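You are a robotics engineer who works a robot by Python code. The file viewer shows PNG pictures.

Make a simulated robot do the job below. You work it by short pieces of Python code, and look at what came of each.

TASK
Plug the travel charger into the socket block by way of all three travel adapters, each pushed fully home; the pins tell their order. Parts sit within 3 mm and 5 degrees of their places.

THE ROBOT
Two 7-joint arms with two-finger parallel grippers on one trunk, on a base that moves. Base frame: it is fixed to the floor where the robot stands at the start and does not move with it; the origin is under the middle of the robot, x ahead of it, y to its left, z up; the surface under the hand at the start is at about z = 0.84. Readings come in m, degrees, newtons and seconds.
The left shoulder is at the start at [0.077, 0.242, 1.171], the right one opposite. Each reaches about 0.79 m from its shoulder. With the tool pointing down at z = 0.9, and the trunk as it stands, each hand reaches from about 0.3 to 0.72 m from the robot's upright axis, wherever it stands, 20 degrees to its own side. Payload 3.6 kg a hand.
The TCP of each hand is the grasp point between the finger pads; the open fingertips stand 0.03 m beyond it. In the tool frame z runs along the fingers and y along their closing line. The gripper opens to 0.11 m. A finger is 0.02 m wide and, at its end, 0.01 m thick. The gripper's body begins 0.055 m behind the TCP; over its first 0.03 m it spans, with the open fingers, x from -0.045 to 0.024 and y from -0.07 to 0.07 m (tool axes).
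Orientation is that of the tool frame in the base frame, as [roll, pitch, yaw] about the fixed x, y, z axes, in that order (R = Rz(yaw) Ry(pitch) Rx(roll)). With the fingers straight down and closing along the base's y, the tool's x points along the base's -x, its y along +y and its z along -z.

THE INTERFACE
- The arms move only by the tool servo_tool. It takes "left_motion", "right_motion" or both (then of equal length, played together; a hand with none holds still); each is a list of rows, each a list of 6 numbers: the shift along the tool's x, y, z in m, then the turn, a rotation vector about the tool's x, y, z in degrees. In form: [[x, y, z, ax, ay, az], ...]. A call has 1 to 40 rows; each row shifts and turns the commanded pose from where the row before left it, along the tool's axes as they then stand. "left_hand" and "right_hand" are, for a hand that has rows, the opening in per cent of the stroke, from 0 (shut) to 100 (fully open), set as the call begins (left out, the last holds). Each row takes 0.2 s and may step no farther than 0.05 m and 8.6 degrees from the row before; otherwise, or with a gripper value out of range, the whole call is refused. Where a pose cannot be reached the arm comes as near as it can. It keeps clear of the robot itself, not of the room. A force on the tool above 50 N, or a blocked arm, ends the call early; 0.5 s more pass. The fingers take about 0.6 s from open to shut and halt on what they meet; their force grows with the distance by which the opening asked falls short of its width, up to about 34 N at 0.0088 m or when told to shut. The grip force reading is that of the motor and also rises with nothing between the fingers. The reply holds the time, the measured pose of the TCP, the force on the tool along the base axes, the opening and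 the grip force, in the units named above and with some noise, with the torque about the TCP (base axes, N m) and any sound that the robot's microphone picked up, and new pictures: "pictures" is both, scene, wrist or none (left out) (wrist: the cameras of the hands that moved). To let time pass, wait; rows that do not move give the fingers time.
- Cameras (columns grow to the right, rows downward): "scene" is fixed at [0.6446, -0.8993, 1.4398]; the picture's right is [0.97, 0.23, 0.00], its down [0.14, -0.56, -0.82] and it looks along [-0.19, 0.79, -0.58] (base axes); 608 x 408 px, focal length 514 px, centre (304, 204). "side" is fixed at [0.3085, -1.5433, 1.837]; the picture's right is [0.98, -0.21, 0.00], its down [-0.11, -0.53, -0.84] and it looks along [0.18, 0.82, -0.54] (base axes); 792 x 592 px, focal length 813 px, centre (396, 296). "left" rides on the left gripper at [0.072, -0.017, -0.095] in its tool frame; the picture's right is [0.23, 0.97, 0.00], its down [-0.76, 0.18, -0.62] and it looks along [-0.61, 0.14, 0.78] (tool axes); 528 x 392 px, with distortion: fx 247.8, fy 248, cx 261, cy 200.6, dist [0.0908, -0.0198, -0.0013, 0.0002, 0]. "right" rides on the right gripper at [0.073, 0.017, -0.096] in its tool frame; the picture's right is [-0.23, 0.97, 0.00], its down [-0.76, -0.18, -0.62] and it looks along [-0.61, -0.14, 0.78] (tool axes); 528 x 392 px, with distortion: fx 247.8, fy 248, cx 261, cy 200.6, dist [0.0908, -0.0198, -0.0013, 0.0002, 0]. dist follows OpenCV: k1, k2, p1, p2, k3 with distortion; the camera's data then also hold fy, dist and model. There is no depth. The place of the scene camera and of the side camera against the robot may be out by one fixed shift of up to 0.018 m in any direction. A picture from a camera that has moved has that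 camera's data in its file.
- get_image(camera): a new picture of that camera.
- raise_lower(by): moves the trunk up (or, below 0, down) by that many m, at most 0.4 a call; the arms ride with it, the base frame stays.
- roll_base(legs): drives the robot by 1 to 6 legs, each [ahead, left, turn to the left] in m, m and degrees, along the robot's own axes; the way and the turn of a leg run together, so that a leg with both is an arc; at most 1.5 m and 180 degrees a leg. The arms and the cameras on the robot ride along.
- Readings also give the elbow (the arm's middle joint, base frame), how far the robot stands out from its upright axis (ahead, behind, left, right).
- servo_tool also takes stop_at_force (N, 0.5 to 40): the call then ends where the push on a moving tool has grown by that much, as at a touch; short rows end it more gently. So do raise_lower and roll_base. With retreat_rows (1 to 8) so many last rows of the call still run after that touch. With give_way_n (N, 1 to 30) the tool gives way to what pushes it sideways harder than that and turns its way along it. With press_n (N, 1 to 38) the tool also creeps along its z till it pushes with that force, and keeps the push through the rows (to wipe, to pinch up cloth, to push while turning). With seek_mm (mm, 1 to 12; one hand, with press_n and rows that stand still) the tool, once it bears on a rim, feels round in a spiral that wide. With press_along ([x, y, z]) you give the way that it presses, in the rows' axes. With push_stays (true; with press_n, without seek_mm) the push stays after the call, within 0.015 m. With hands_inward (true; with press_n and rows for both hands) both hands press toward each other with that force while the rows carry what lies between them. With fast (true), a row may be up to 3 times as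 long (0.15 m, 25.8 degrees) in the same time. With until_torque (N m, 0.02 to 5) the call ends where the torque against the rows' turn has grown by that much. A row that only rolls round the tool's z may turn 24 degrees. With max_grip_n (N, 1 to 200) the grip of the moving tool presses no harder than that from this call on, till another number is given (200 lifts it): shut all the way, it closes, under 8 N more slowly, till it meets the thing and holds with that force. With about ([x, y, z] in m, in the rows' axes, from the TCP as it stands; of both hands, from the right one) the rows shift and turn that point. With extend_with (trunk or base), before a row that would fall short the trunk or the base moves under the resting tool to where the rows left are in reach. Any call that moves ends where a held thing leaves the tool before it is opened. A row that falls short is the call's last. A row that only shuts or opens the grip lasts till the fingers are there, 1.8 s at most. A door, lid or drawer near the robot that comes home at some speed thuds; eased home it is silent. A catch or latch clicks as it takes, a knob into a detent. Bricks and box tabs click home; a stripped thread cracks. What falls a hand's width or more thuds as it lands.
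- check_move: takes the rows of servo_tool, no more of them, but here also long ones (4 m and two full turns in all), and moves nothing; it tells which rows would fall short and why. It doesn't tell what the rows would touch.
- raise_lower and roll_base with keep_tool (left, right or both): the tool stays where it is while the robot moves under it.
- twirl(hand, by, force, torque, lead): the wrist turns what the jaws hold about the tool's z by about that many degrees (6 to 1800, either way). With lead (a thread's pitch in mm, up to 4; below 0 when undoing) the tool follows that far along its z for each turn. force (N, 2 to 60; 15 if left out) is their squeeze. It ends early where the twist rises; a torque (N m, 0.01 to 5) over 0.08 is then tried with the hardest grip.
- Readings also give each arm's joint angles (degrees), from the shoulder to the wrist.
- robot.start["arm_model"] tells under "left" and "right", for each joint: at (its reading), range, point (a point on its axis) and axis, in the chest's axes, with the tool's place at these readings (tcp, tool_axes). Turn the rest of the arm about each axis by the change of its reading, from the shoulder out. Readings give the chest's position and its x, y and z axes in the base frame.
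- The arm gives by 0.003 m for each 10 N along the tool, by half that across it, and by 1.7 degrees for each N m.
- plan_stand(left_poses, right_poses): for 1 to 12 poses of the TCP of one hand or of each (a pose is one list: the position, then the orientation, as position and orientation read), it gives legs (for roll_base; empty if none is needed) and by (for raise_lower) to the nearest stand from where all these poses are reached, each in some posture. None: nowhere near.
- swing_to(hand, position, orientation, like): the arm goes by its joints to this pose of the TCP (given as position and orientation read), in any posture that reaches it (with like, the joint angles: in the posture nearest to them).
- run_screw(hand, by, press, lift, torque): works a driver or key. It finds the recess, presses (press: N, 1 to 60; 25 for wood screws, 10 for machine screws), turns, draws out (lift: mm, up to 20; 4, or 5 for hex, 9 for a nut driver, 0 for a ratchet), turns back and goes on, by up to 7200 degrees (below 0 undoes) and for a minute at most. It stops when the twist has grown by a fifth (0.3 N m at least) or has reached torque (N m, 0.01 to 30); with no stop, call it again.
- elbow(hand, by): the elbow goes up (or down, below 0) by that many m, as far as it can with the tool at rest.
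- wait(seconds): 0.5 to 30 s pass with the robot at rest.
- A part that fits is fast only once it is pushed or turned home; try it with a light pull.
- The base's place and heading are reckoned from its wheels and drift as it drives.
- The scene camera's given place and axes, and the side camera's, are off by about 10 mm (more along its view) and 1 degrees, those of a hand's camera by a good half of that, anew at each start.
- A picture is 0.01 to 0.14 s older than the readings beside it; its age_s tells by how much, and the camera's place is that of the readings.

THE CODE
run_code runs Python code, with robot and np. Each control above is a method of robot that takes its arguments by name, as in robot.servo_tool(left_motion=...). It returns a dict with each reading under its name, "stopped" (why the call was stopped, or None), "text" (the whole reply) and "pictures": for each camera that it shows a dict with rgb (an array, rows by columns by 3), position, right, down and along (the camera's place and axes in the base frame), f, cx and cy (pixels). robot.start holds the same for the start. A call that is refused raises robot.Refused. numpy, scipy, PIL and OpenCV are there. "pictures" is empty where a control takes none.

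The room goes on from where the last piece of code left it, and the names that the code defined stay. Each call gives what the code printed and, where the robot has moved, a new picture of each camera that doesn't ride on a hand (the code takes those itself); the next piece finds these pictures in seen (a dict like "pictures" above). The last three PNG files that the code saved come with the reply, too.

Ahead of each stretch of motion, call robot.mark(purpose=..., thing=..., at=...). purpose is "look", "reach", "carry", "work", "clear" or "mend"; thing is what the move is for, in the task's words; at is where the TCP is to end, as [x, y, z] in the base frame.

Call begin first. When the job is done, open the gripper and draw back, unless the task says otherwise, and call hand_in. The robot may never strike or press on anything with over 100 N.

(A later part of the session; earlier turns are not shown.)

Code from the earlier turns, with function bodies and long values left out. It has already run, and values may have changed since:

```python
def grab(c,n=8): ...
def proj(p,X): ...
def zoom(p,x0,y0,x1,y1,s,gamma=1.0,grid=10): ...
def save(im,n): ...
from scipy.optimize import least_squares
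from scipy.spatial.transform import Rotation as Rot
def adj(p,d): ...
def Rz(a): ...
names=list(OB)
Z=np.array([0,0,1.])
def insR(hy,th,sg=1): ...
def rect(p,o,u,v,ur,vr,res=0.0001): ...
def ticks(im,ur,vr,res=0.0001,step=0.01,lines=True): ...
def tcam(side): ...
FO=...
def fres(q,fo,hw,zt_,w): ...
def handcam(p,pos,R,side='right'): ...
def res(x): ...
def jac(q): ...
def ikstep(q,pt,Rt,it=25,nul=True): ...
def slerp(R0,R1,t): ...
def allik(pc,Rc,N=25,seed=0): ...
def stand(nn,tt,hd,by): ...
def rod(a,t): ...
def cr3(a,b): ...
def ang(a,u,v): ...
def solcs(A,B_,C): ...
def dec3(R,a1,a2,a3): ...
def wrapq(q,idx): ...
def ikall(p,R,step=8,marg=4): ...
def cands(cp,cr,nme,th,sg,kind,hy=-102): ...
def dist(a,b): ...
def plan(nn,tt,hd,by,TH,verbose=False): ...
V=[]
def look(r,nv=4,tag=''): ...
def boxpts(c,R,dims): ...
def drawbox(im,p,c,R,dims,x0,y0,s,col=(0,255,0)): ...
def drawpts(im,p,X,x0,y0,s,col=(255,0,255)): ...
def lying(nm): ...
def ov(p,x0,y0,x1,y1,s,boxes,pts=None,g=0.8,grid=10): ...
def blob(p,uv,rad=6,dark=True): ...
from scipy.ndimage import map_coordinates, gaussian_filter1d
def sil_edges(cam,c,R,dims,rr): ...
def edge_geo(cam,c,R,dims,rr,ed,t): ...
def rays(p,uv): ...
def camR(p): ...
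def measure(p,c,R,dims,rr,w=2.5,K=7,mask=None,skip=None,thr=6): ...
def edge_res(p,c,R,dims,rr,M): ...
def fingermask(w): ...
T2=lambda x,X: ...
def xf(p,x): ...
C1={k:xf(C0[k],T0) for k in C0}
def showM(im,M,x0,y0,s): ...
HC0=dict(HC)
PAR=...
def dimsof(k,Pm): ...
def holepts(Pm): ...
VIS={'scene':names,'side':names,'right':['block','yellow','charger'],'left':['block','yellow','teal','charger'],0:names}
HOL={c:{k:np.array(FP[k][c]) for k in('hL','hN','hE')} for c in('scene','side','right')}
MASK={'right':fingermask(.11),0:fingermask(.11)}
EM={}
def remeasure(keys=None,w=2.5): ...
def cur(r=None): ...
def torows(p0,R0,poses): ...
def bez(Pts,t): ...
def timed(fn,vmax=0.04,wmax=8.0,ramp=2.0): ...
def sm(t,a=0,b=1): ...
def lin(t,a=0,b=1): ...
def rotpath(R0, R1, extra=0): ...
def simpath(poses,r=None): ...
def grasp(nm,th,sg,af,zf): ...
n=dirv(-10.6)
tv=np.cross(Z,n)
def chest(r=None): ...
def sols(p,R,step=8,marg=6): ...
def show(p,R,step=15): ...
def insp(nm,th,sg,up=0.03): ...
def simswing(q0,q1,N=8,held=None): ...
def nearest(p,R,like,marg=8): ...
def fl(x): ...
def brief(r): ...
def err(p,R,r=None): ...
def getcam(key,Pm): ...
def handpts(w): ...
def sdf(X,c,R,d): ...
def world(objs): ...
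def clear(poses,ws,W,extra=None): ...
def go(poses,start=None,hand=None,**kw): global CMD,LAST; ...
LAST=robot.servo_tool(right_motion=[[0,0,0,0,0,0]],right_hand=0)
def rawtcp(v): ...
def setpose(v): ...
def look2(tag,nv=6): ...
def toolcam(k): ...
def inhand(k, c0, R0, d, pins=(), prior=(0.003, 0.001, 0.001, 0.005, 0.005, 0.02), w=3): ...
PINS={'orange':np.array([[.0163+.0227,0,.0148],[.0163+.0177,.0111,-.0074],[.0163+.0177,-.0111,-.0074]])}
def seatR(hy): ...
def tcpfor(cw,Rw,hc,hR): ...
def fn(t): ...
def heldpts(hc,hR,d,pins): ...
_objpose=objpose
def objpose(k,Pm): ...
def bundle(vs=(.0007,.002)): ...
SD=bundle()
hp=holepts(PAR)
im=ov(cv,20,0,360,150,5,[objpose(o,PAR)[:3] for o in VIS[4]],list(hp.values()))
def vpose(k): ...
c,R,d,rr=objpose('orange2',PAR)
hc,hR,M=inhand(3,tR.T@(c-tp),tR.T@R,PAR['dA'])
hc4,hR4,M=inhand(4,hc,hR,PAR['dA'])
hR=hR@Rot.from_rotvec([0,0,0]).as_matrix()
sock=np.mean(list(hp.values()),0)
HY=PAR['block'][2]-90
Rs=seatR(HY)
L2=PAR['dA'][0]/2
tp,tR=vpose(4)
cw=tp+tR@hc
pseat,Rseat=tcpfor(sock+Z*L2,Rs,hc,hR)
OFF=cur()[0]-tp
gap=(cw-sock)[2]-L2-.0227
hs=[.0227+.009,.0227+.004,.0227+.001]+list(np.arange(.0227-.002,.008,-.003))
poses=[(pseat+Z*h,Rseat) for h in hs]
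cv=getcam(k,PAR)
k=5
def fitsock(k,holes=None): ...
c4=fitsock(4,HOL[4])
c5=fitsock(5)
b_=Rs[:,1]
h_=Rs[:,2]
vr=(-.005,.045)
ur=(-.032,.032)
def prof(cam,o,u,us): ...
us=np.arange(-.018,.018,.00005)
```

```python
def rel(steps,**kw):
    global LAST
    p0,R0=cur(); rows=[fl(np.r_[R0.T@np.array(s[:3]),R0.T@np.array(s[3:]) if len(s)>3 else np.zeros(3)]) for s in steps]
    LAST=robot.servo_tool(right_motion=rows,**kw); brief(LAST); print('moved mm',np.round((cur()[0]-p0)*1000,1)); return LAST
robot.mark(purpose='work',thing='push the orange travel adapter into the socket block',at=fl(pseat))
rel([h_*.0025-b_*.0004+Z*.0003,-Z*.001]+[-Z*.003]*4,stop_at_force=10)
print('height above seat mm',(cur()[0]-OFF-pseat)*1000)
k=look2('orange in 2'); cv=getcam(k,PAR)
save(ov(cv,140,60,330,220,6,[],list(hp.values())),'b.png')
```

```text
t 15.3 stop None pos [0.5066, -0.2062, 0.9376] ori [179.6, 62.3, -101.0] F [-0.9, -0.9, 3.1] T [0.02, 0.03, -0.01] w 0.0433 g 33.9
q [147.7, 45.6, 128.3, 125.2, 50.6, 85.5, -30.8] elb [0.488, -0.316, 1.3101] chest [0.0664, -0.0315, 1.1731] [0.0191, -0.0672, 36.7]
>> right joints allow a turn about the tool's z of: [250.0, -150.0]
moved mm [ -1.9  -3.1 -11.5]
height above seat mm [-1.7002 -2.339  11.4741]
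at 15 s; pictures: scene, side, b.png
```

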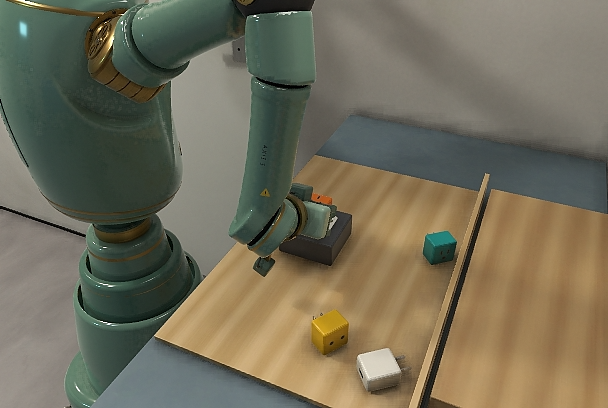

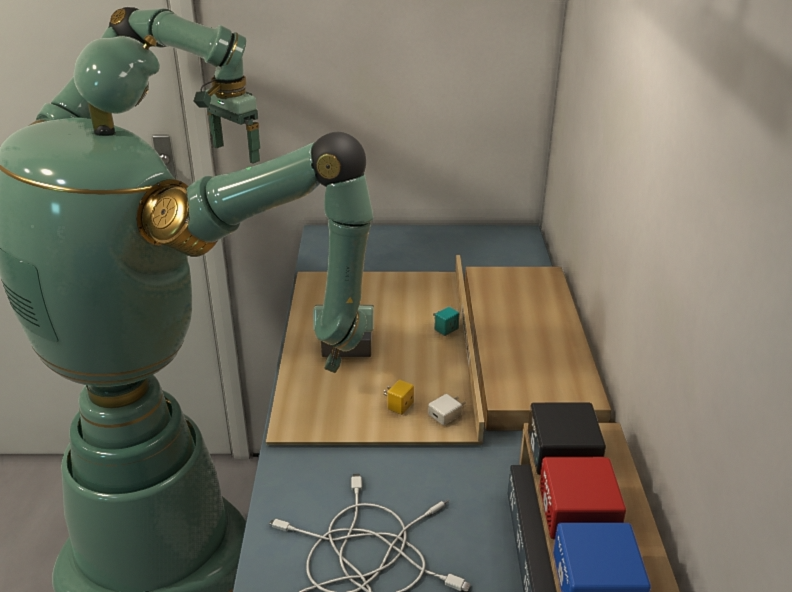

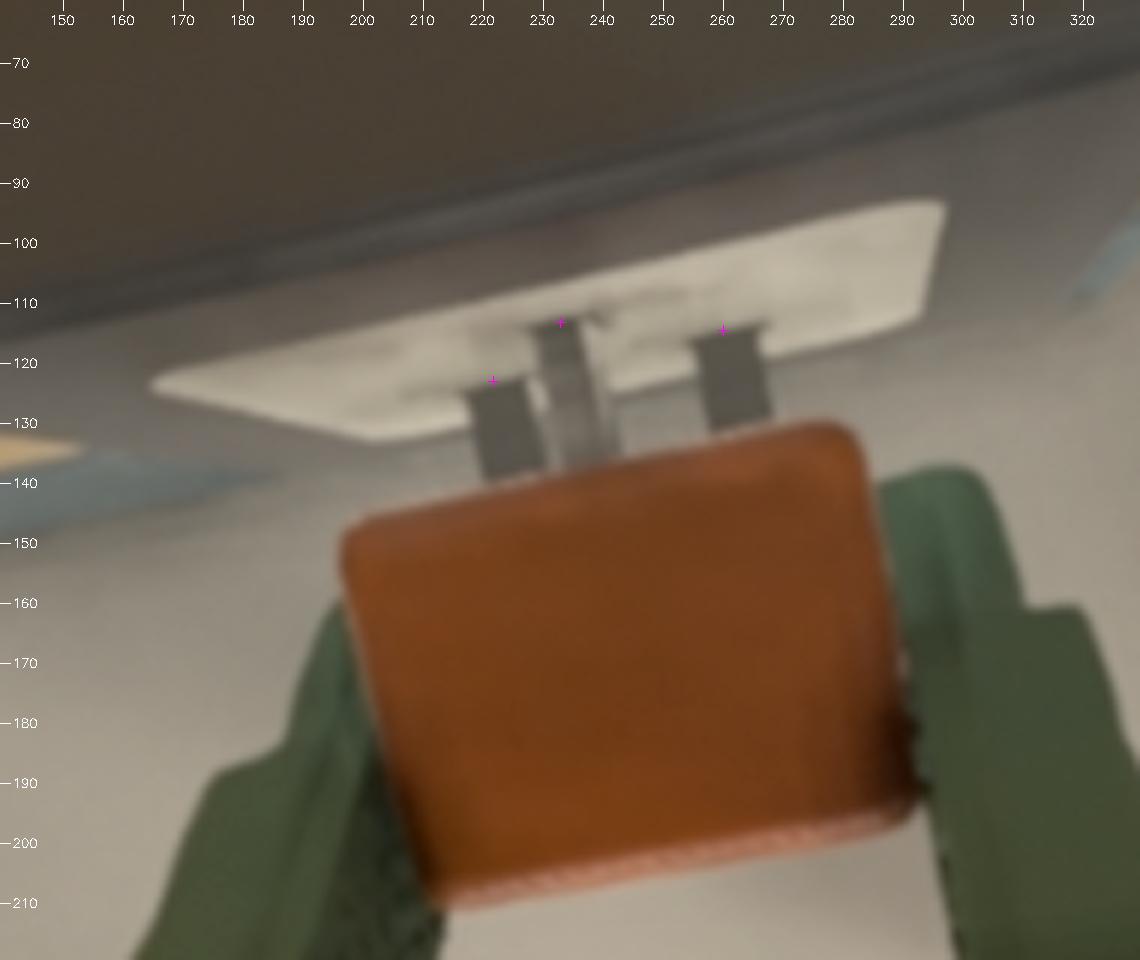

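```python
rel([-Z*.003]*3+[-Z*.0015]*6,stop_at_force=20)
print('height above seat mm',(cur()[0]-OFF-pseat)*1000)
k=look2('orange home'); cv=getcam(k,PAR)
save(ov(cv,140,80,330,230,6,[],None),'b.png')
```

```text
t 17.6 stop stopped in row 9 (right hand): the force on the tool changed by as much as was asked; the commanded pose now lies on the row's line, as far along as the tool got pos [0.5079, -0.2051, 0.9276] ori [179.6, 62.4, -100.9] F [-2.5, 1.0, 2.6] T [-0.04, 0.08, -0.03] w 0.0433 g 33.8
q [146.1, 47.5, 130.0, 124.1, 51.3, 84.6, -31.4] elb [0.4904, -0.3207, 1.2985] chest [0.0666, -0.0313, 1.1729] [0.0191, -0.0672, 36.7]
>> right joints allow a turn about the tool's z of: [250.0, -150.0]
>> heard: snap
>> stopped in row 9 (right hand): the force on the tool changed by as much as was asked; the commanded pose now lies on the row's line, as far along as the tool got
moved mm [  1.3   1.1 -10. ]
height above seat mm [-0.4002 -1.239   1.4741]
at 18 s; pictures: scene, side, b.png
```

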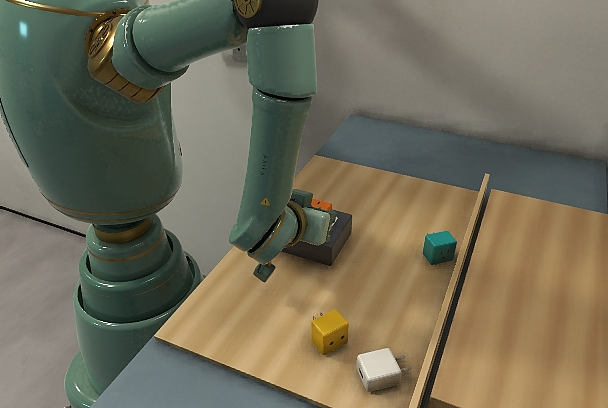

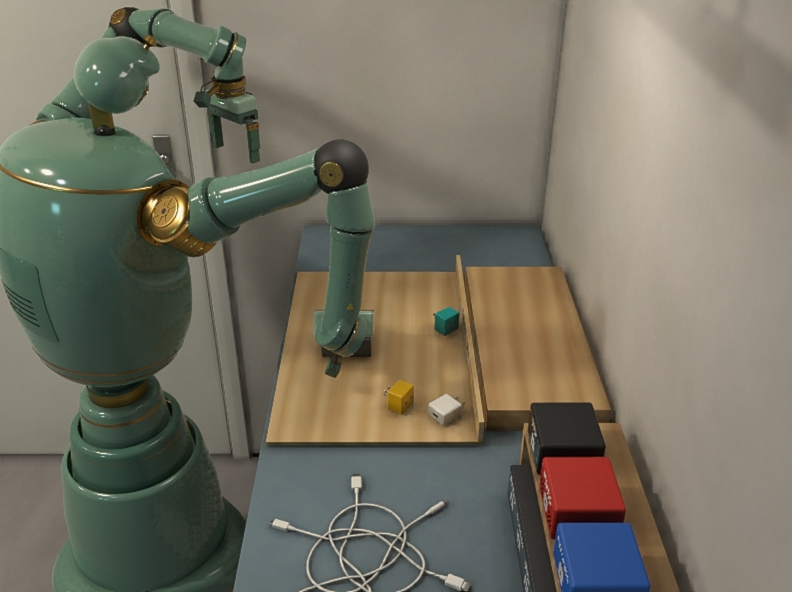

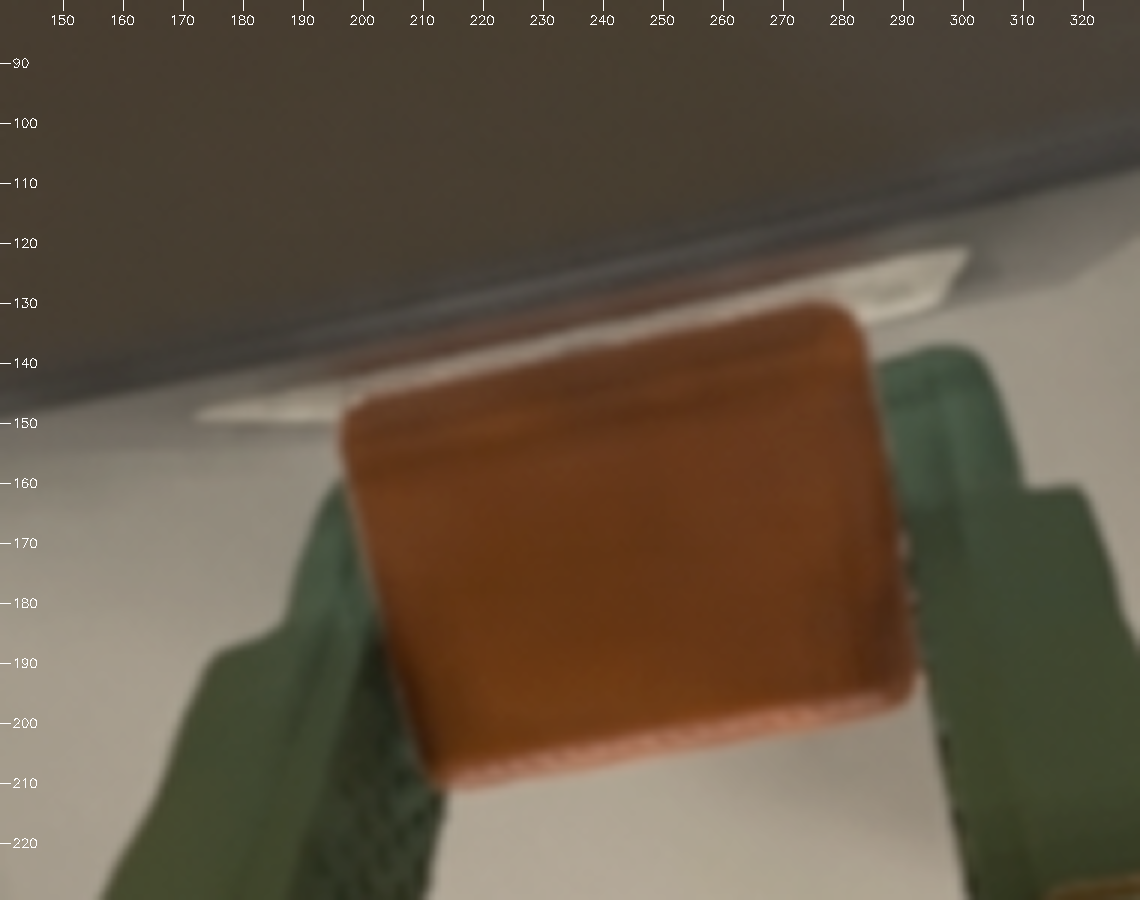

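```python
PAR['dA'][1]=.0432
SEAT={'orange':(cur()[0].copy(),cur()[1].copy())}
def stackW(W,nn):
    for i in range(nn): W['stack%d'%i]=(sock+Z*(.0163+.0326*i),Rs,[.0326,.0433,.0433])
    return W
RAILN=0.776
THT=5
pg,Rg=grasp('teal',THT,-1,0.0035,-0.006); pre=pg+Z*0.055
p0,R0=cur(); rp,ro=rotpath(R0,Rg); print(ro,pg)
def fn(t): 
    R=rp(lin(t,.14,.95)); tip0=p0+.03*R0[:,2]; tip1=pre+.03*Rg[:,2]
    return bez([tip0,tip0+Z*.10-R0[:,2]*.06,tip1+Z*.07,tip1],t)-.03*R[:,2],R
poses=[(p0,R0)]+timed(fn,vmax=.035,wmax=7.5); rows=torows(p0,R0,poses); print(len(rows))
dense=[fn(t) for t in np.linspace(0,1,80)]
clear(dense,.054,stackW(world(['block','yellow','teal','charger']),1)); simpath(poses); print(robot.check_move(right_motion=rows)['text'])
for th in(0,5,10):
    print(th); R=insR(HY,th,-1); show(sock+Z*.049-.022*R[:,2],R)
```

```text
-39.07330866049921 [ 0.7206 -0.1779  0.899 ]
15
{('fing', 'block'): (6.0, 0), ('fing', 'teal'): (27.3, 79), ('fing', 'rail'): (19.8, 79), ('fing', 'deck'): (32.4, 79), ('fing', 'stack0'): (2.1, 6), ('body', 'board'): (23.4, 0)}
2 [145.  40. 125. 125.  47.  95. -33.] 0.0 [ 0.49 -0.29  1.32]
5 [140.  18. 117. 121.  46. 104. -30.] 0.0 [ 0.48 -0.18  1.35]
8 [128.   5. 112. 106.  50. 106. -22.] 0.0 [ 0.48 -0.09  1.31]
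11 [114.  -0. 107.  87.  51. 103. -13.] 0.0 [ 0.49 -0.05  1.24]
14 [105.  -2. 103.  78.  52. 100.  -9.] 0.0 [ 0.49 -0.04  1.2 ]
every row is in reach
0
   [-48. 122. -40. 113.  28. 122. 128.] [ 0.5  -0.35  1.23] n=0.56
   [132.  58. 140. 113.  28. 122. 128.] [ 0.5  -0.35  1.23] n=0.56
   [-30. 113. -48. 113.  30. 105. 143.] [ 0.47 -0.4   1.24] n=0.53
   [150.  67. 132. 113.  30. 105. 143.] [ 0.47 -0.4   1.24] n=0.53
   [  0. 107. -67. 113.  28.  90. 156.] [ 0.43 -0.45  1.23] n=0.50
   [ 103.  119. -138.  113.   -2.   62. -159.] [ 0.29 -0.52  1.14] n=0.38
   [ 117.  128. -141.  113.  -19.   61. -142.] [ 0.25 -0.52  1.09] n=0.34
   [ 129.  137. -140.  113.  -37.   64. -127.] [ 0.22 -0.5   1.04] n=0.31
   [ -51.   43.   40.  113.  -37.   64. -127.] [ 0.22 -0.5   1.04] n=0.31
   [ -41.   33.   42.  113.  -55.   71. -116.] [ 0.2  -0.47  1.  ] n=0.28
   [ -32.   25.   47.  113.  -71.   82. -109.] [ 0.18 -0.43  0.95] n=0.26
5
   [-55. 132. -43. 116.  27. 133. 119.] [ 0.52 -0.3   1.23] n=0.57
   [125.  48. 137. 116.  27. 133. 119.] [ 0.52 -0.3   1.23] n=0.57
   [-41. 123. -45. 116.  33. 114. 134.] [ 0.49 -0.35  1.25] n=0.55
   [139.  57. 135. 116.  33. 114. 134.] [ 0.49 -0.35  1.25] n=0.55
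   [-22. 115. -53. 116.  33.  97. 148.] [ 0.46 -0.4   1.26] n=0.53
   [158.  65. 127. 116.  33.  97. 148.] [ 0.46 -0.4   1.26] n=0.53
   [  7. 109. -72. 116.  30.  83. 161.] [ 0.42 -0.45  1.25] n=0.49
   [ 100.  120. -133.  116.   -5.   56. -152.] [ 0.28 -0.52  1.15] n=0.37
   [ 115.  129. -137.  116.  -24.   56. -134.] [ 0.24 -0.52  1.1 ] n=0.34
   [ 127.  138. -137.  116.  -44.   61. -119.] [ 0.21 -0.5   1.05] n=0.30
   [ -53.   42.   43.  116.  -44.   61. -119.] [ 0.21 -0.5   1.05] n=0.30
   [ -42.   33.   45.  116.  -61.   70. -109.] [ 0.19 -0.47  1.  ] n=0.28
   [ -32.   25.   49.  116.  -77.   82. -104.] [ 0.19 -0.43  0.95] n=0.26
10
   [118.  38. 133. 118.  22. 149. 106.] [ 0.53 -0.24  1.22] n=0.57
   [-50. 133. -47. 118.  33. 124. 126.] [ 0.52 -0.3   1.25] n=0.56
   [130.  47. 133. 118.  33. 124. 126.] [ 0.52 -0.3   1.25] n=0.56
   [-36. 125. -49. 118.  37. 106. 140.] [ 0.49 -0.35  1.27] n=0.55
   [144.  55. 131. 118.  37. 106. 140.] [ 0.49 -0.35  1.27] n=0.55
   [-16. 118. -58. 118.  36.  89. 152.] [ 0.45 -0.4   1.27] n=0.52
   [164.  62. 122. 118.  36.  89. 152.] [ 0.45 -0.4   1.27] n=0.52
   [ 11. 112. -74. 118.  31.  75. 165.] [ 0.41 -0.45  1.26] n=0.49
   [  75.  115. -116.  118.    9.   55. -163.] [ 0.32 -0.51  1.2 ] n=0.41
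   [  97.  122. -128.  118.  -10.   51. -144.] [ 0.28 -0.52  1.16] n=0.37
   [ 113.  130. -133.  118.  -30.   53. -125.] [ 0.24 -0.52  1.11] n=0.33
   [ 127.  138. -134.  118.  -50.   60. -111.] [ 0.21 -0.5   1.05] n=0.30
   [ -53.   42.   46.  118.  -50.   60. -111.] [ 0.21 -0.5   1.05] n=0.30
   [ -42.   33.   48.  118.  -68.   70. -103.] [ 0.19 -0.47  1.  ] n=0.28
   [-31.  25.  51. 118. -83.  84. -99.] [ 0.19 -0.43  0.95] n=0.26
at 18 s; pictures: scene, side
```

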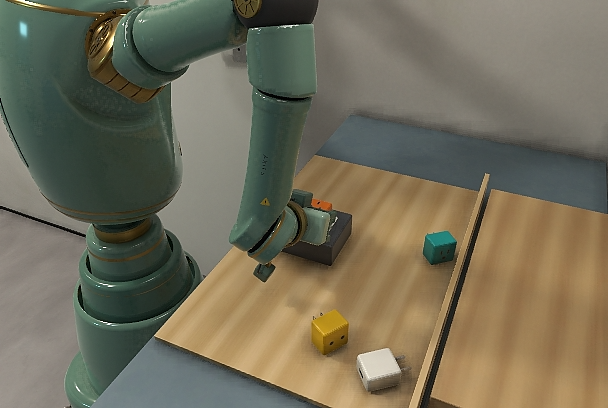

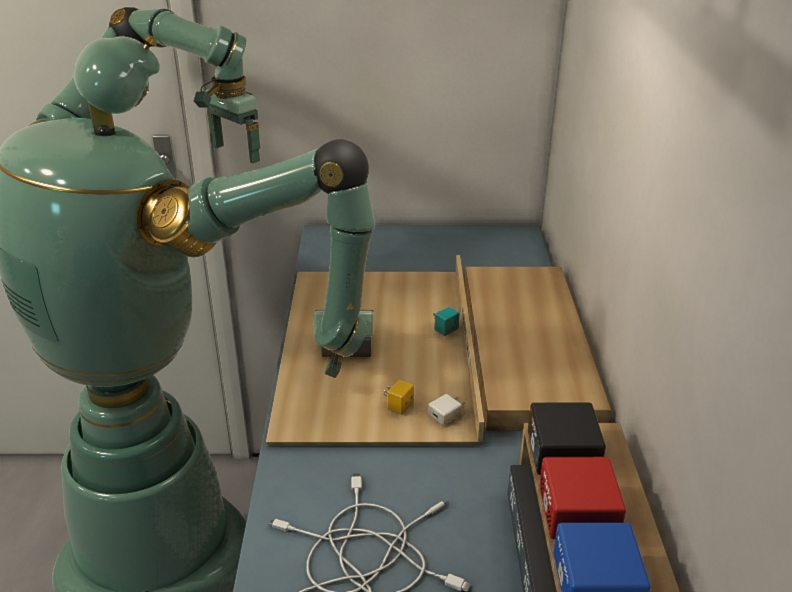

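```python
p0,R0=cur(); back=Z*.035-R0[:,2]*.02
robot.mark(purpose='clear',thing='orange travel adapter',at=fl(p0+back))
go([(p0+back*f,R0) for f in(0,.15,.55,1)],hand=55)
p0,R0=cur(); rp,ro=rotpath(R0,Rg)
def fn(t): 
    R=rp(lin(t,.0,.95)); tip0=p0+.03*R0[:,2]; tip1=pre+.03*Rg[:,2]
    return bez([tip0,tip0+Z*.04,tip1+Z*.06,tip1],t)-.03*R[:,2],R
poses=timed(fn,vmax=.035,wmax=7.5); rows=torows(p0,R0,poses); print(len(rows))
clear([fn(t) for t in np.linspace(0,1,80)],.06,stackW(world(['block','yellow','teal','charger']),1)); ck=robot.check_move(right_motion=rows)['text']; print(ck)
if 'every row' in ck:
    robot.mark(purpose='reach',thing='teal travel adapter',at=fl(pg))
    go(poses,hand=47)
    k=look2('pre teal'); cv=getcam(k,PAR)
    save(ov(cv,0,0,528,300,3,[objpose('teal',PAR)[:3],world([])['rail']],grid=50),'a.png')
    S2={c:grab(c) for c in('scene','side')}
    save(np.hstack([zoom(S2['scene'],275,170,360,260,9,0.8),zoom(S2['side'],305,275,390,365,9,0.8)]),'b.png')
```

```text
t 19.1 stop None pos [0.5049, -0.2229, 0.9698] ori [179.6, 62.0, -100.7] F [0.1, -0.4, 0.9] T [0.0, 0.02, 0.01] w 0.0604 g 0.1
q [152.7, 41.1, 120.4, 126.7, 44.6, 90.7, -29.7] elb [0.4734, -0.3086, 1.334] chest [0.0669, -0.0314, 1.173] [0.0191, -0.0672, 36.7]
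>> right joints allow a turn about the tool's z of: [250.0, -150.0]
pose err mm [ 0.2 -0.4 -2.1] deg [-0.39  0.07  0.2 ]
12
{('fing', 'teal'): (28.0, 79), ('fing', 'rail'): (19.6, 79), ('fing', 'deck'): (31.5, 79), ('fing', 'stack0'): (17.1, 0)}
every row is in reach
t 22.0 stop None pos [0.7199, -0.1772, 0.9545] ori [-180.0, 5.1, -59.7] F [-0.2, 0.1, -0.7] T [-0.03, 0.02, 0.01] w 0.0524 g 0.1
q [118.8, 3.5, 122.4, 78.8, 40.9, 80.6, 2.7] elb [0.4924, -0.0691, 1.2592] chest [0.0669, -0.0313, 1.1731] [0.0191, -0.0672, 36.7]
>> right joints allow a turn about the tool's z of: [210.0, -200.0]
pose err mm [-0.7  0.7  0.5] deg [ 0.09  0.05 -0.06]
at 22 s; pictures: scene, side, a.png, b.png
```

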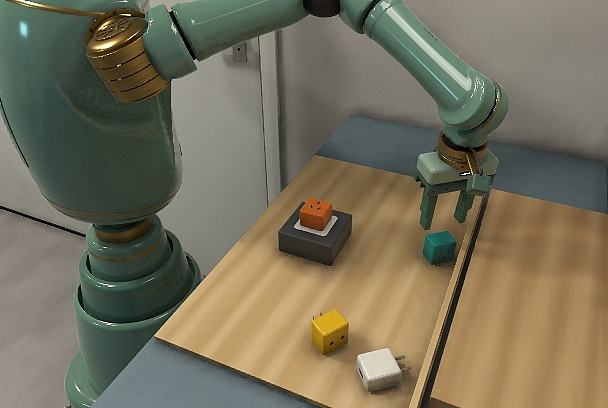

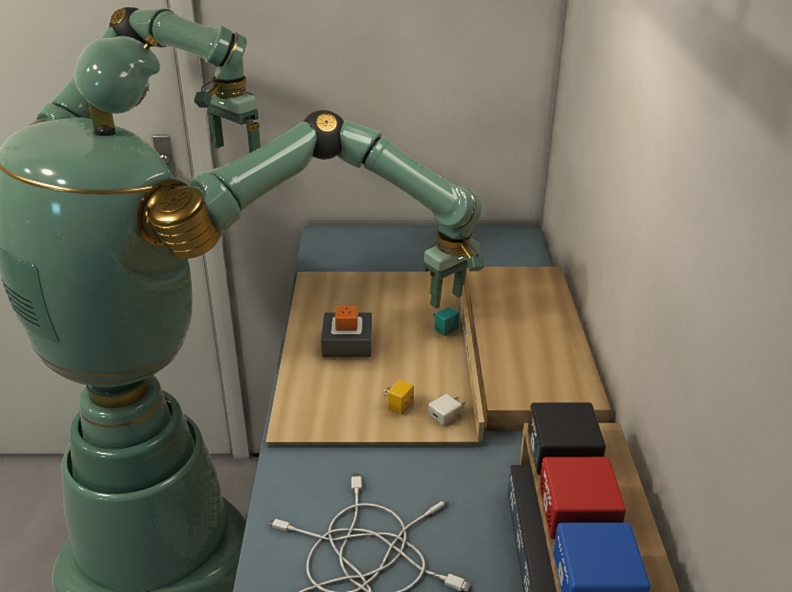

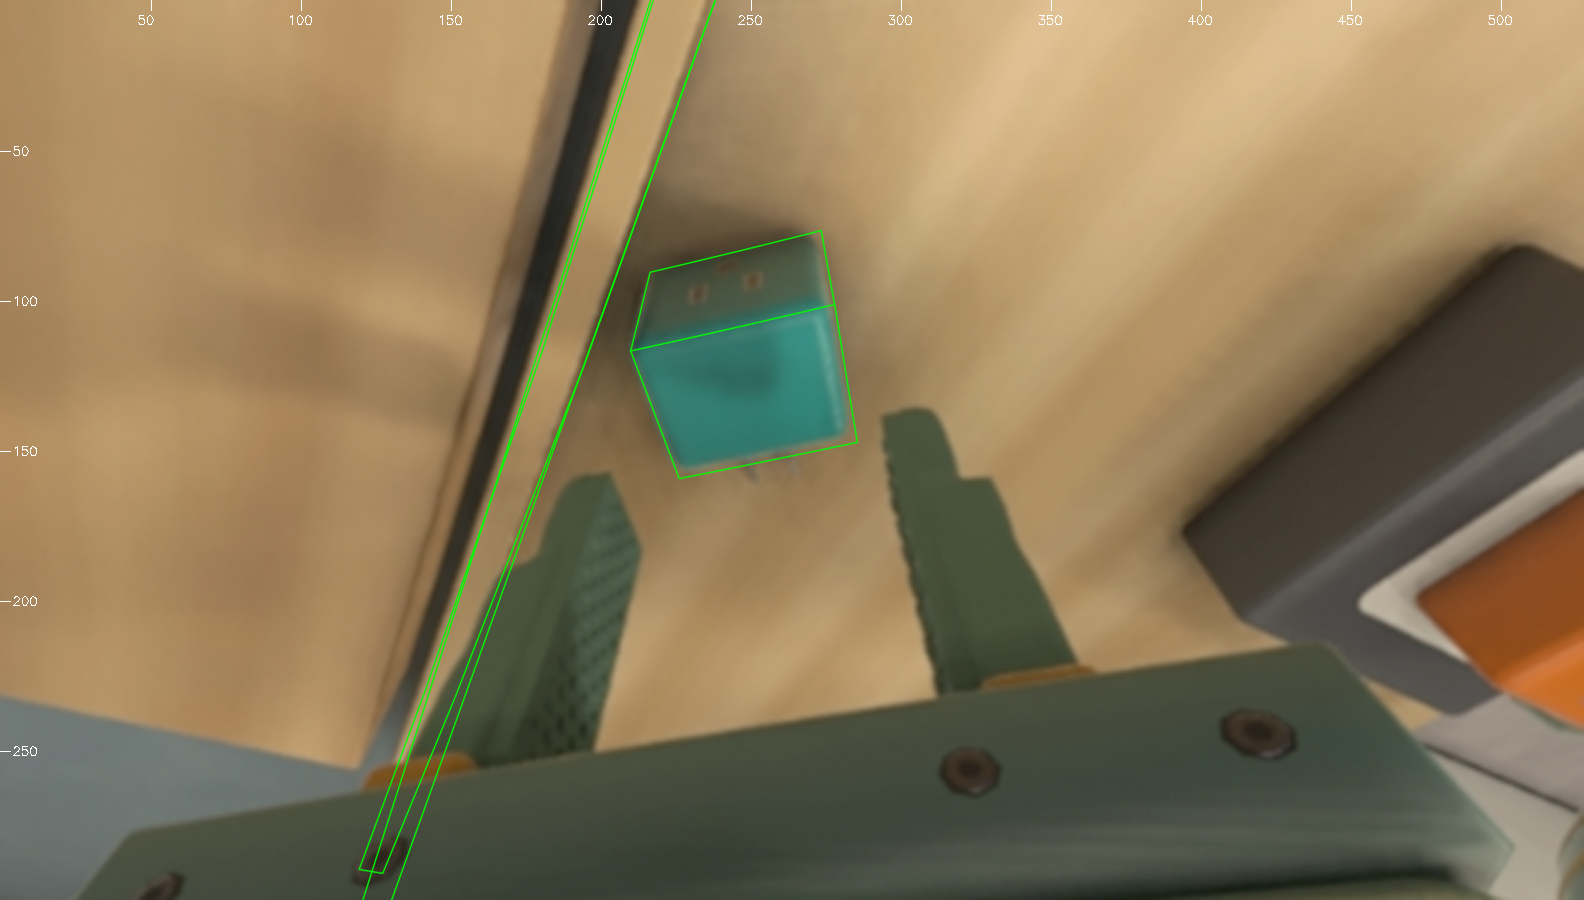

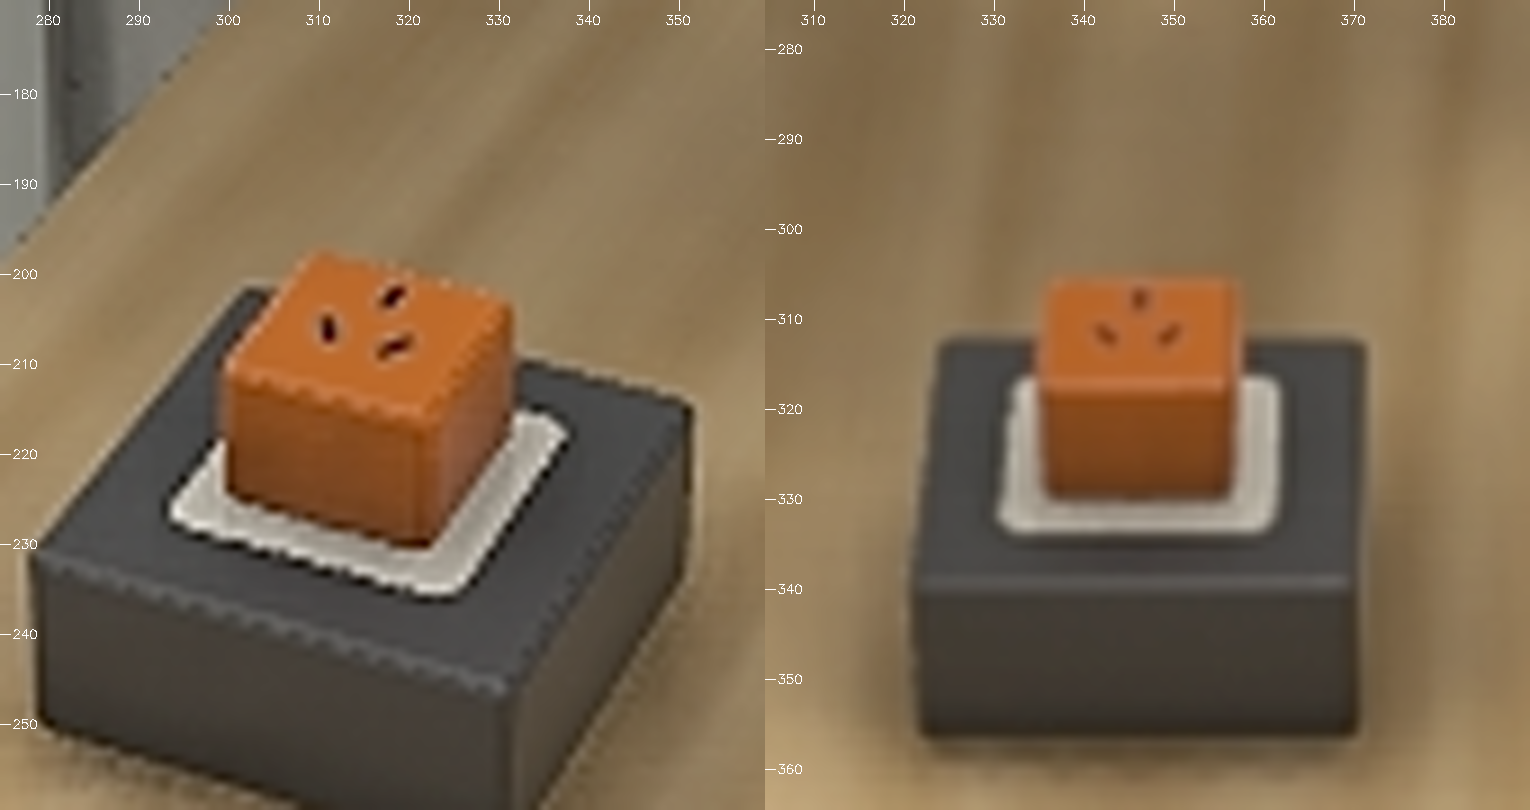

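```python
KT=len(V)-1; print(KT)
STK={'s0':0,'s1':1,'s2':2}
_objpose2=objpose
def objpose(k,Pm):
    if k in STK:
        c,R,d,_=_objpose('block',Pm); dA=Pm['dA']; return c+Z*(d[2]/2+Pm['holes'][4]+dA[0]*(STK[k]+.5)),seatR(Pm['block'][2]-90),dA[:3],dA[3]
    return _objpose2(k,Pm)
def bundle(vs=(.0008,.002),extra=None):
    for key in VIS:
        if not isinstance(key,str): PAR.setdefault(('v',key),np.zeros(6))
    ks=list(PAR); ix=np.cumsum([0]+[len(PAR[k]) for k in ks])
    un=lambda x:{k:x[ix[i]:ix[i+1]] for i,k in enumerate(ks)}
    objs={k for _,k in EM}
    def f(x):
        Pm=un(x);r=[];Cm={key:getcam(key,Pm) for key in VIS};O={k:objpose(k,Pm) for k in objs};hp=holepts(Pm)
        for (key,k),M in EM.items():
            for e,mm in zip(edge_res(Cm[key],*O[k],M),M):
                bottom=(mm[0][3]==2 and mm[0][4]==-1 and k in names); e=e/0.5
                r.append(np.sign(e)*np.sqrt(np.log1p(e*e))*(0.4 if bottom else 0.8))
        for key in HOL:
            for k,uv in HOL[key].items(): r.append((proj(Cm[key],hp[k])[0]-uv)/0.25)
        r.append(fres(adj(HC0['right'],Pm['he']),FO['right'],*Pm['fing'],0.1102)); r.append((Pm['fing']-[.01,.03])/[.0005,.001]); r.append(Pm['he']/([.005]*3+[.01]*3))
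        for c in('scene','side'): r.append(Pm[c]/0.015)
        for c in('left','right'): r.append(Pm[c]/([.002]*3+[.006]*3))
        for key in VIS:
            if not isinstance(key,str): r.append(Pm['v',key]/([vs[0]]*3+[vs[1]]*3))
        r.append([(Pm[k][3]-.0025)/.001 for k in('dA','dB','dC')]); r.append((Pm['holes'][2:]-[.0111,.0222,0.0003])/[.0002,.0003,.001])
        r.append([(Pm['dA'][1]-.0433)/.0003,(Pm['dA'][1]-Pm['dA'][2])/.0003])
        if extra: r.append(extra(Pm,Cm))
        return np.concatenate(r)
    x=np.concatenate([PAR[k] for k in ks]); sc=np.concatenate([[.001,.001,1] if k in names else [.001]*len(PAR[k]) for k in ks])
    s=least_squares(f,x,x_scale=sc,max_nfev=8); PAR.update(un(s.x)); SD=un(np.sqrt(np.diag(np.linalg.pinv(s.jac.T@s.jac))))
    print('rms',np.sqrt(np.mean(s.fun**2)),len(s.fun)); return SD
for c in('scene','side'): C1[c+'3']=dict(C1[c],avg=S2[c]['avg'],rgb=S2[c]['rgb']); VIS[c+'3']=['s0']
VIS[KT]=['teal','block','s0']; MASK[KT]=fingermask(.0524)
remeasure([KT,'scene3','side3'],w=4); SD=bundle(); remeasure([KT,'scene3','side3'],w=2.5); SD=bundle()
for k in PAR: print('  ',k,PAR[k],SD[k])
cv=getcam(KT,PAR); im=ov(cv,150,40,330,190,7,[objpose('teal',PAR)[:3]]); showM(im,EM[KT,'teal'],150,40,7); save(im,'a.png')
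c,R,d,_=objpose('teal',PAR); ur=(-.05,.05)
save(ticks(rect(cv,np.r_[c[:2],PAR['zt'][0]+.046],n,-tv,ur,ur),ur,ur,step=.005),'b.png')
c,R,d,_=objpose('s0',PAR); ur=(-.03,.03)
save(np.hstack([ticks(rect(getcam(cc,PAR),c+Z*d[0]/2,R[:,1],R[:,2],ur,ur),ur,ur,step=.005) for cc in('scene3','side3')]),'c.png')
print(cv['position']@n,np.r_[PAR['teal'][:2],0]@n)
```

```text
8
rms 0.35042379244104305 1405
rms 0.3179975296697681 1412
   he [-0.0002 -0.0001 -0.0018 -0.0012  0.0033 -0.0003] [0.0002 0.0002 0.0006 0.0013 0.0017 0.0016]
   fing [0.0096 0.029 ] [0.0001 0.0006]
   scene [-0.0038  0.0034  0.003  -0.0029 -0.0011 -0.002 ] [0.0023 0.0018 0.0025 0.0028 0.0027 0.0021]
   side [-0.0015  0.0041 -0.0001  0.0002  0.0014 -0.0015] [0.0046 0.0035 0.0044 0.0026 0.0028 0.0023]
   left [-0.0007 -0.0008  0.0005 -0.0009  0.0002  0.0009] [0.0015 0.0014 0.0016 0.003  0.003  0.0023]
   right [-0.0006  0.0001  0.0009  0.0026  0.0011 -0.0002] [0.0014 0.0015 0.0013 0.0028 0.0034 0.0026]
   zt [0.853] [0.0007]
   dA [0.0327 0.0429 0.043  0.0034] [0.0002 0.0002 0.0003 0.0004]
   dC [0.0465 0.0426 0.0261 0.0027] [0.0005 0.0009 0.0007 0.0009]
   dB [0.0986 0.0982 0.0458 0.0032] [0.0004 0.0005 0.0005 0.0007]
   holes [-0.      0.0073  0.0111  0.0221  0.0005] [0.0001 0.0002 0.0001 0.0002 0.0002]
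   block [  0.5107  -0.1906 -10.5328] [0.0004 0.0005 0.1566]
   yellow [  0.5793  -0.4014 136.7722] [0.0005 0.0005 0.8528]
   orange [  0.6766  -0.245  -43.9129] [0.0005 0.0005 1.0751]
   teal [  0.7216  -0.1782 120.6491] [0.0005 0.0005 0.4498]
   charger [ 0.6531 -0.4403 29.8011] [0.0006 0.0006 0.7733]
   ('v', 0) [-0.0002  0.0008  0.      0.0006  0.0009 -0.0001] [0.0005 0.0006 0.0006 0.0017 0.0017 0.0014]
   orange2 [  0.655   -0.291  -56.1792] [0.0004 0.0004 0.3541]
   ('v', 1) [ 0.0005 -0.0006  0.0003 -0.0003 -0.0007 -0.0008] [0.0004 0.0005 0.0005 0.0019 0.0019 0.0016]
   ('v', 2) [ 0.0002  0.0005  0.0003 -0.0001 -0.0001  0.0004] [0.0004 0.0005 0.0005 0.002  0.002  0.0018]
   dP [0.06   0.0602] [0.0003 0.0004]
   ('v', 4) [ 0.     -0.0003 -0.0006  0.0002  0.0002 -0.0004] [0.0004 0.0006 0.0005 0.0017 0.0017 0.0019]
   ('v', 5) [ 0.0002 -0.0008 -0.0001 -0.0003 -0.0001 -0.    ] [0.0004 0.0006 0.0005 0.0018 0.0018 0.0019]
   ('v', 8) [-0.0005  0.0004 -0.0002  0.0002  0.0006 -0.0002] [0.0005 0.0005 0.0005 0.0019 0.0018 0.0016]
0.7775186233558815 0.7420399007340642
at 22 s; pictures: a.png, b.png, c.png
```

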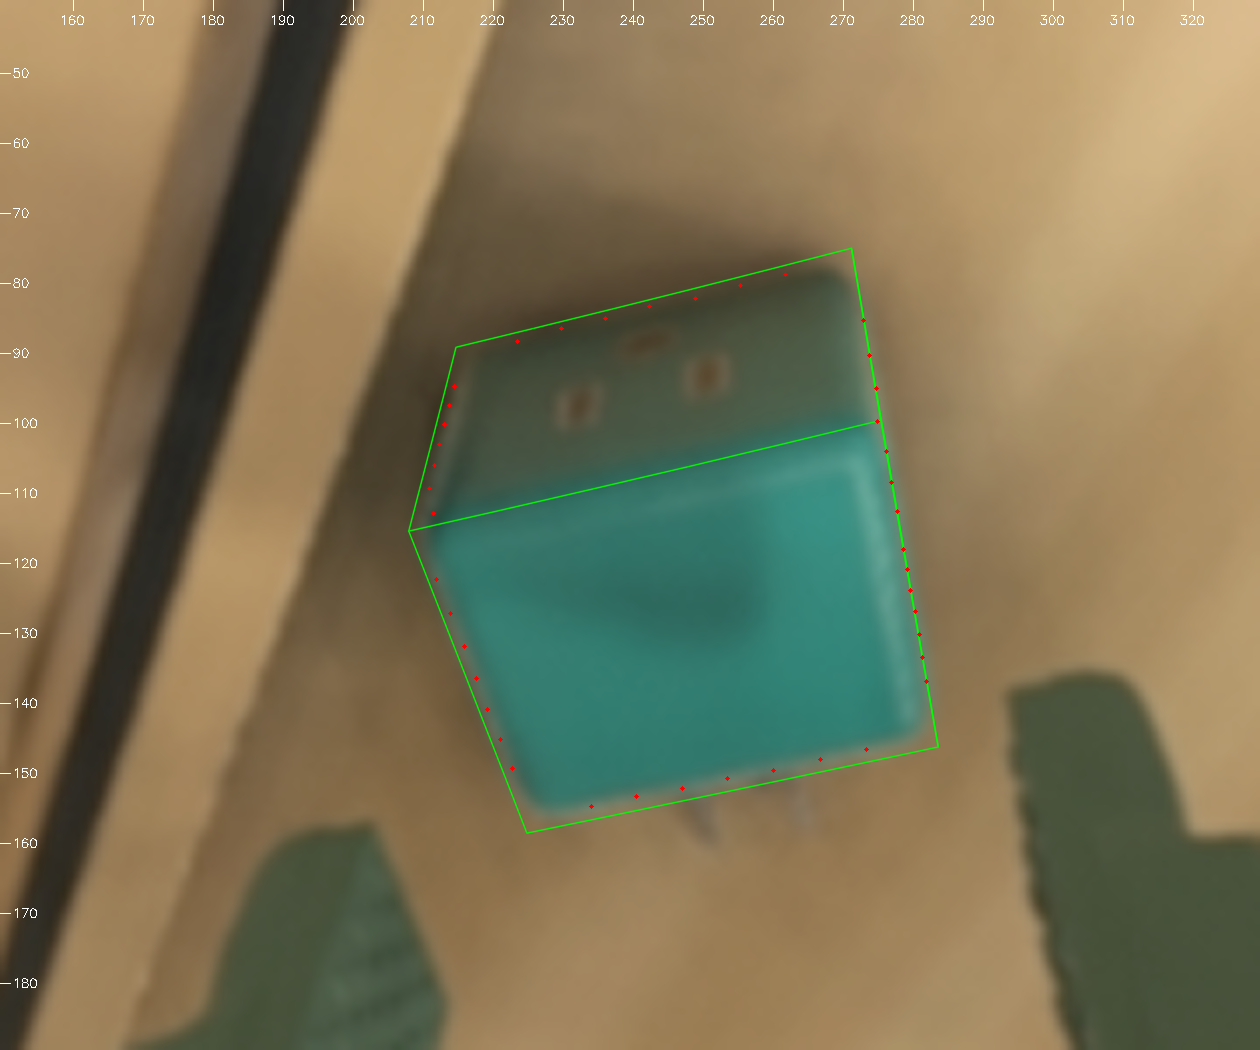

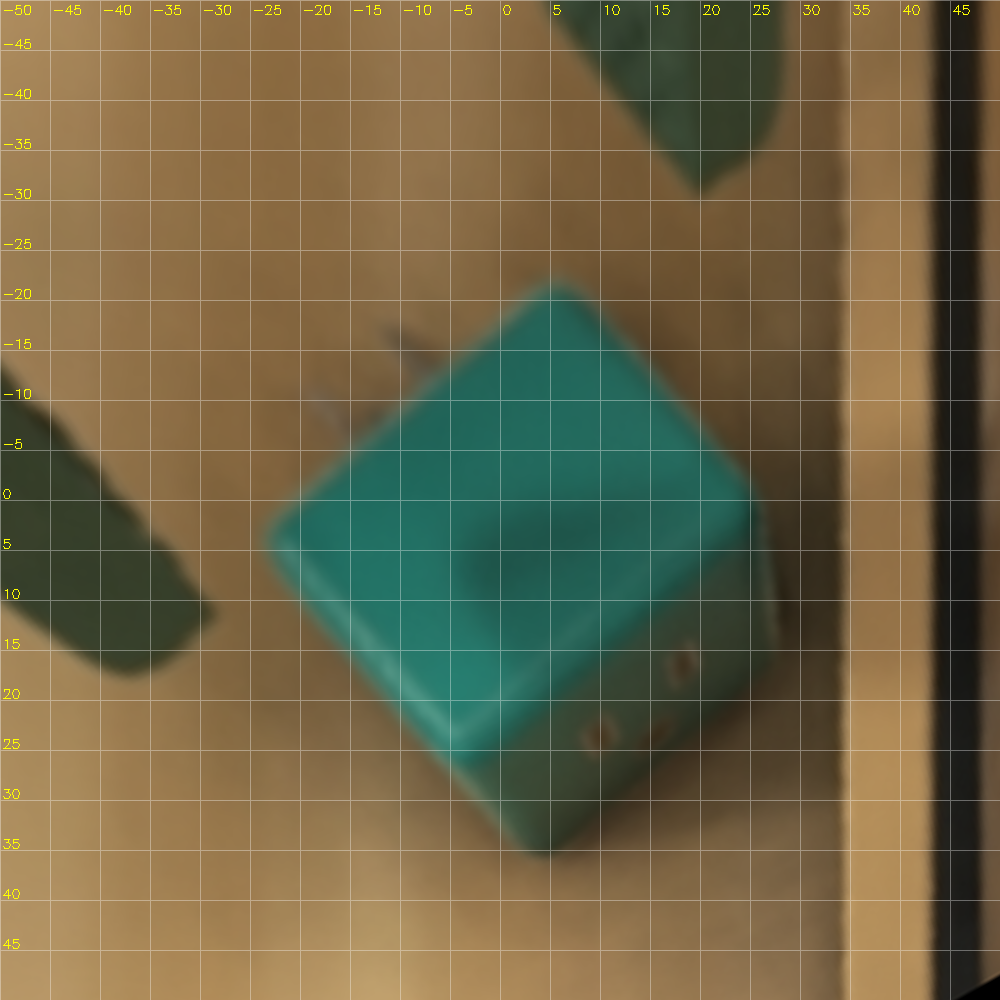

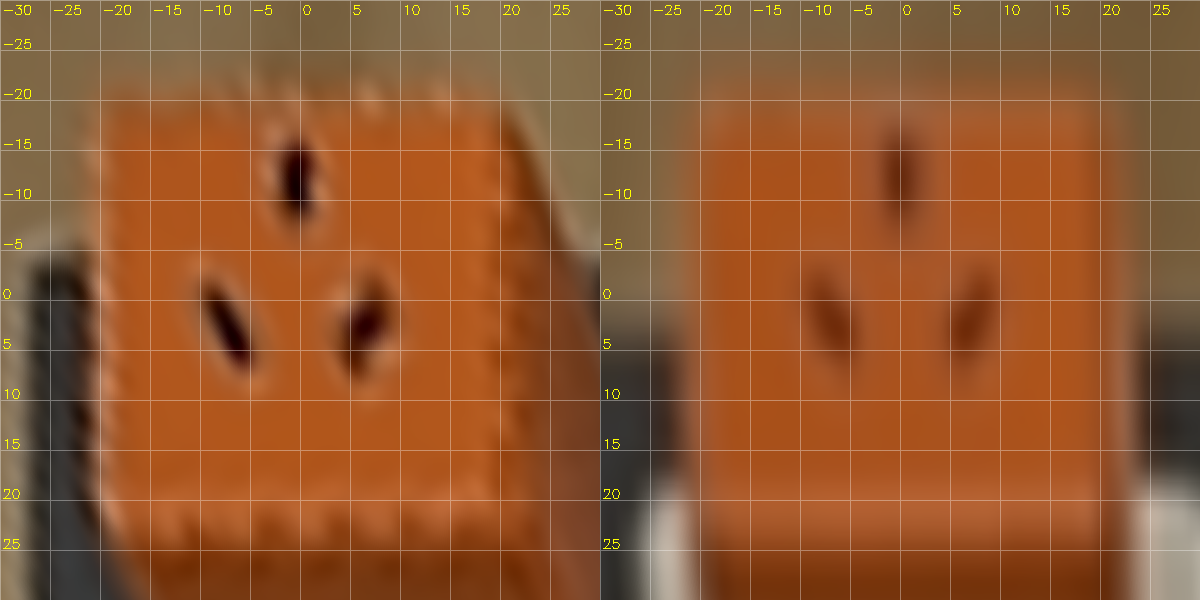

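```python
RAILN=np.r_[PAR['teal'][:2],0]@n+.0342
def world(objs):
    W={k:objpose(k,PAR)[:3] for k in objs}; z0=PAR['zt'][0]
    W['board']=(np.array([.7,-.2,z0-.1]),Rz(-10.6),[.62,1.4,.2]); W['rail']=((RAILN+.0045)*n-0.095*tv+Z*(z0+.023),Rz(-10.6),[.009,.58,.046]); W['deck']=((RAILN+.135)*n-0.095*tv+Z*(z0+.02),Rz(-10.6),[.24,.5,.04])
    return W
def handpts(w):
    P_=[]
    for sy in(-1,1):
        for z in np.r_[np.linspace(-0.05,0.0015,14),np.linspace(.003,.0295,10)]:
            th=0.009 if z>0.002 else 0.0148
            P_+=[[x,sy*(w/2+t),z] for x in(-.0097,0,.0097) for t in(0,th)]
    Bd=[[x,y,z] for x in(-.024,0,.024) for y in np.linspace(-.07,.07,9) for z in(-.055,-.085,-.11)]+[[-.047,y,z] for y in(-.03,0,.03) for z in(-.07,-.09,-.12)]
    Bd+=[[x,y,z] for x in(.062,.08,.103) for y in(0,.02,.04) for z in(-.088,-.105,-.127)]
    Bd+=[[.045*np.cos(a),.045*np.sin(a),z] for a in np.linspace(0,6.28,12) for z in(-.12,-.15,-.19,-.22)]
    return np.array(P_),np.array(Bd)
c,R,d,_=objpose('teal',PAR)
pg,Rg=grasp('teal',4,-1,0.0043,-0.002); pg=pg+R[:,1]*.0016
tp,tR=vpose(KT); rp,ro=rotpath(tR,Rg)
fn=lambda t:(bez([tp,pg+Z*.04,pg+Z*.035,pg],t),rp(lin(t,0,.3)))
poses=timed(fn,vmax=.005,wmax=3,ramp=1); print(len(poses))
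clear(poses,.0524,world(['teal']))
# check the pin pattern of the teal adapter
PINS['teal']=np.array([[.0163+.0171,.00686,.0025],[.0163+.0171,-.00686,.0025],[.0163+.020,0,-.012]])
X=c+PINS['teal']@R.T
ims=[ov(getcam(4,PAR),0,80,60,140,8,[],X),ov(getcam(0,PAR),225,150,285,210,8,[],X),ov(getcam('left',PAR),130,190,190,250,8,[],X),ov(getcam(KT,PAR),225,125,285,185,8,[],X)]
save(np.hstack(ims),'b.png')
robot.mark(purpose='reach',thing='teal travel adapter',at=fl(pg))
go(poses,start=(tp,tR),stop_at_force=4)
k=look2('at teal'); cv=getcam(k,PAR)
save(ov(cv,120,60,360,260,5,[objpose('teal',PAR)[:3]]),'a.png')
```

```text
12
{('fing', 'teal'): (3.1, 11), ('fing', 'board'): (19.3, 11), ('fing', 'rail'): (1.3, 11), ('fing', 'deck'): (16.4, 11)}
t 25.4 stop None pos [0.7185, -0.1777, 0.9049] ori [180.0, 3.9, -59.2] F [0.3, -0.5, 0.6] T [-0.02, 0.03, -0.01] w 0.0524 g 0.0
q [113.8, 4.2, 125.2, 78.2, 46.4, 73.9, 3.5] elb [0.4978, -0.0675, 1.2292] chest [0.07, -0.03, 1.1712] [0.0191, -0.0672, 36.7]
>> right joints allow a turn about the tool's z of: [190.0, -190.0]
pose err mm [-0.6 -0.6  2.5] deg [-0.09 -0.05  0.15]
at 25 s; pictures: scene, side, b.png, a.png
```

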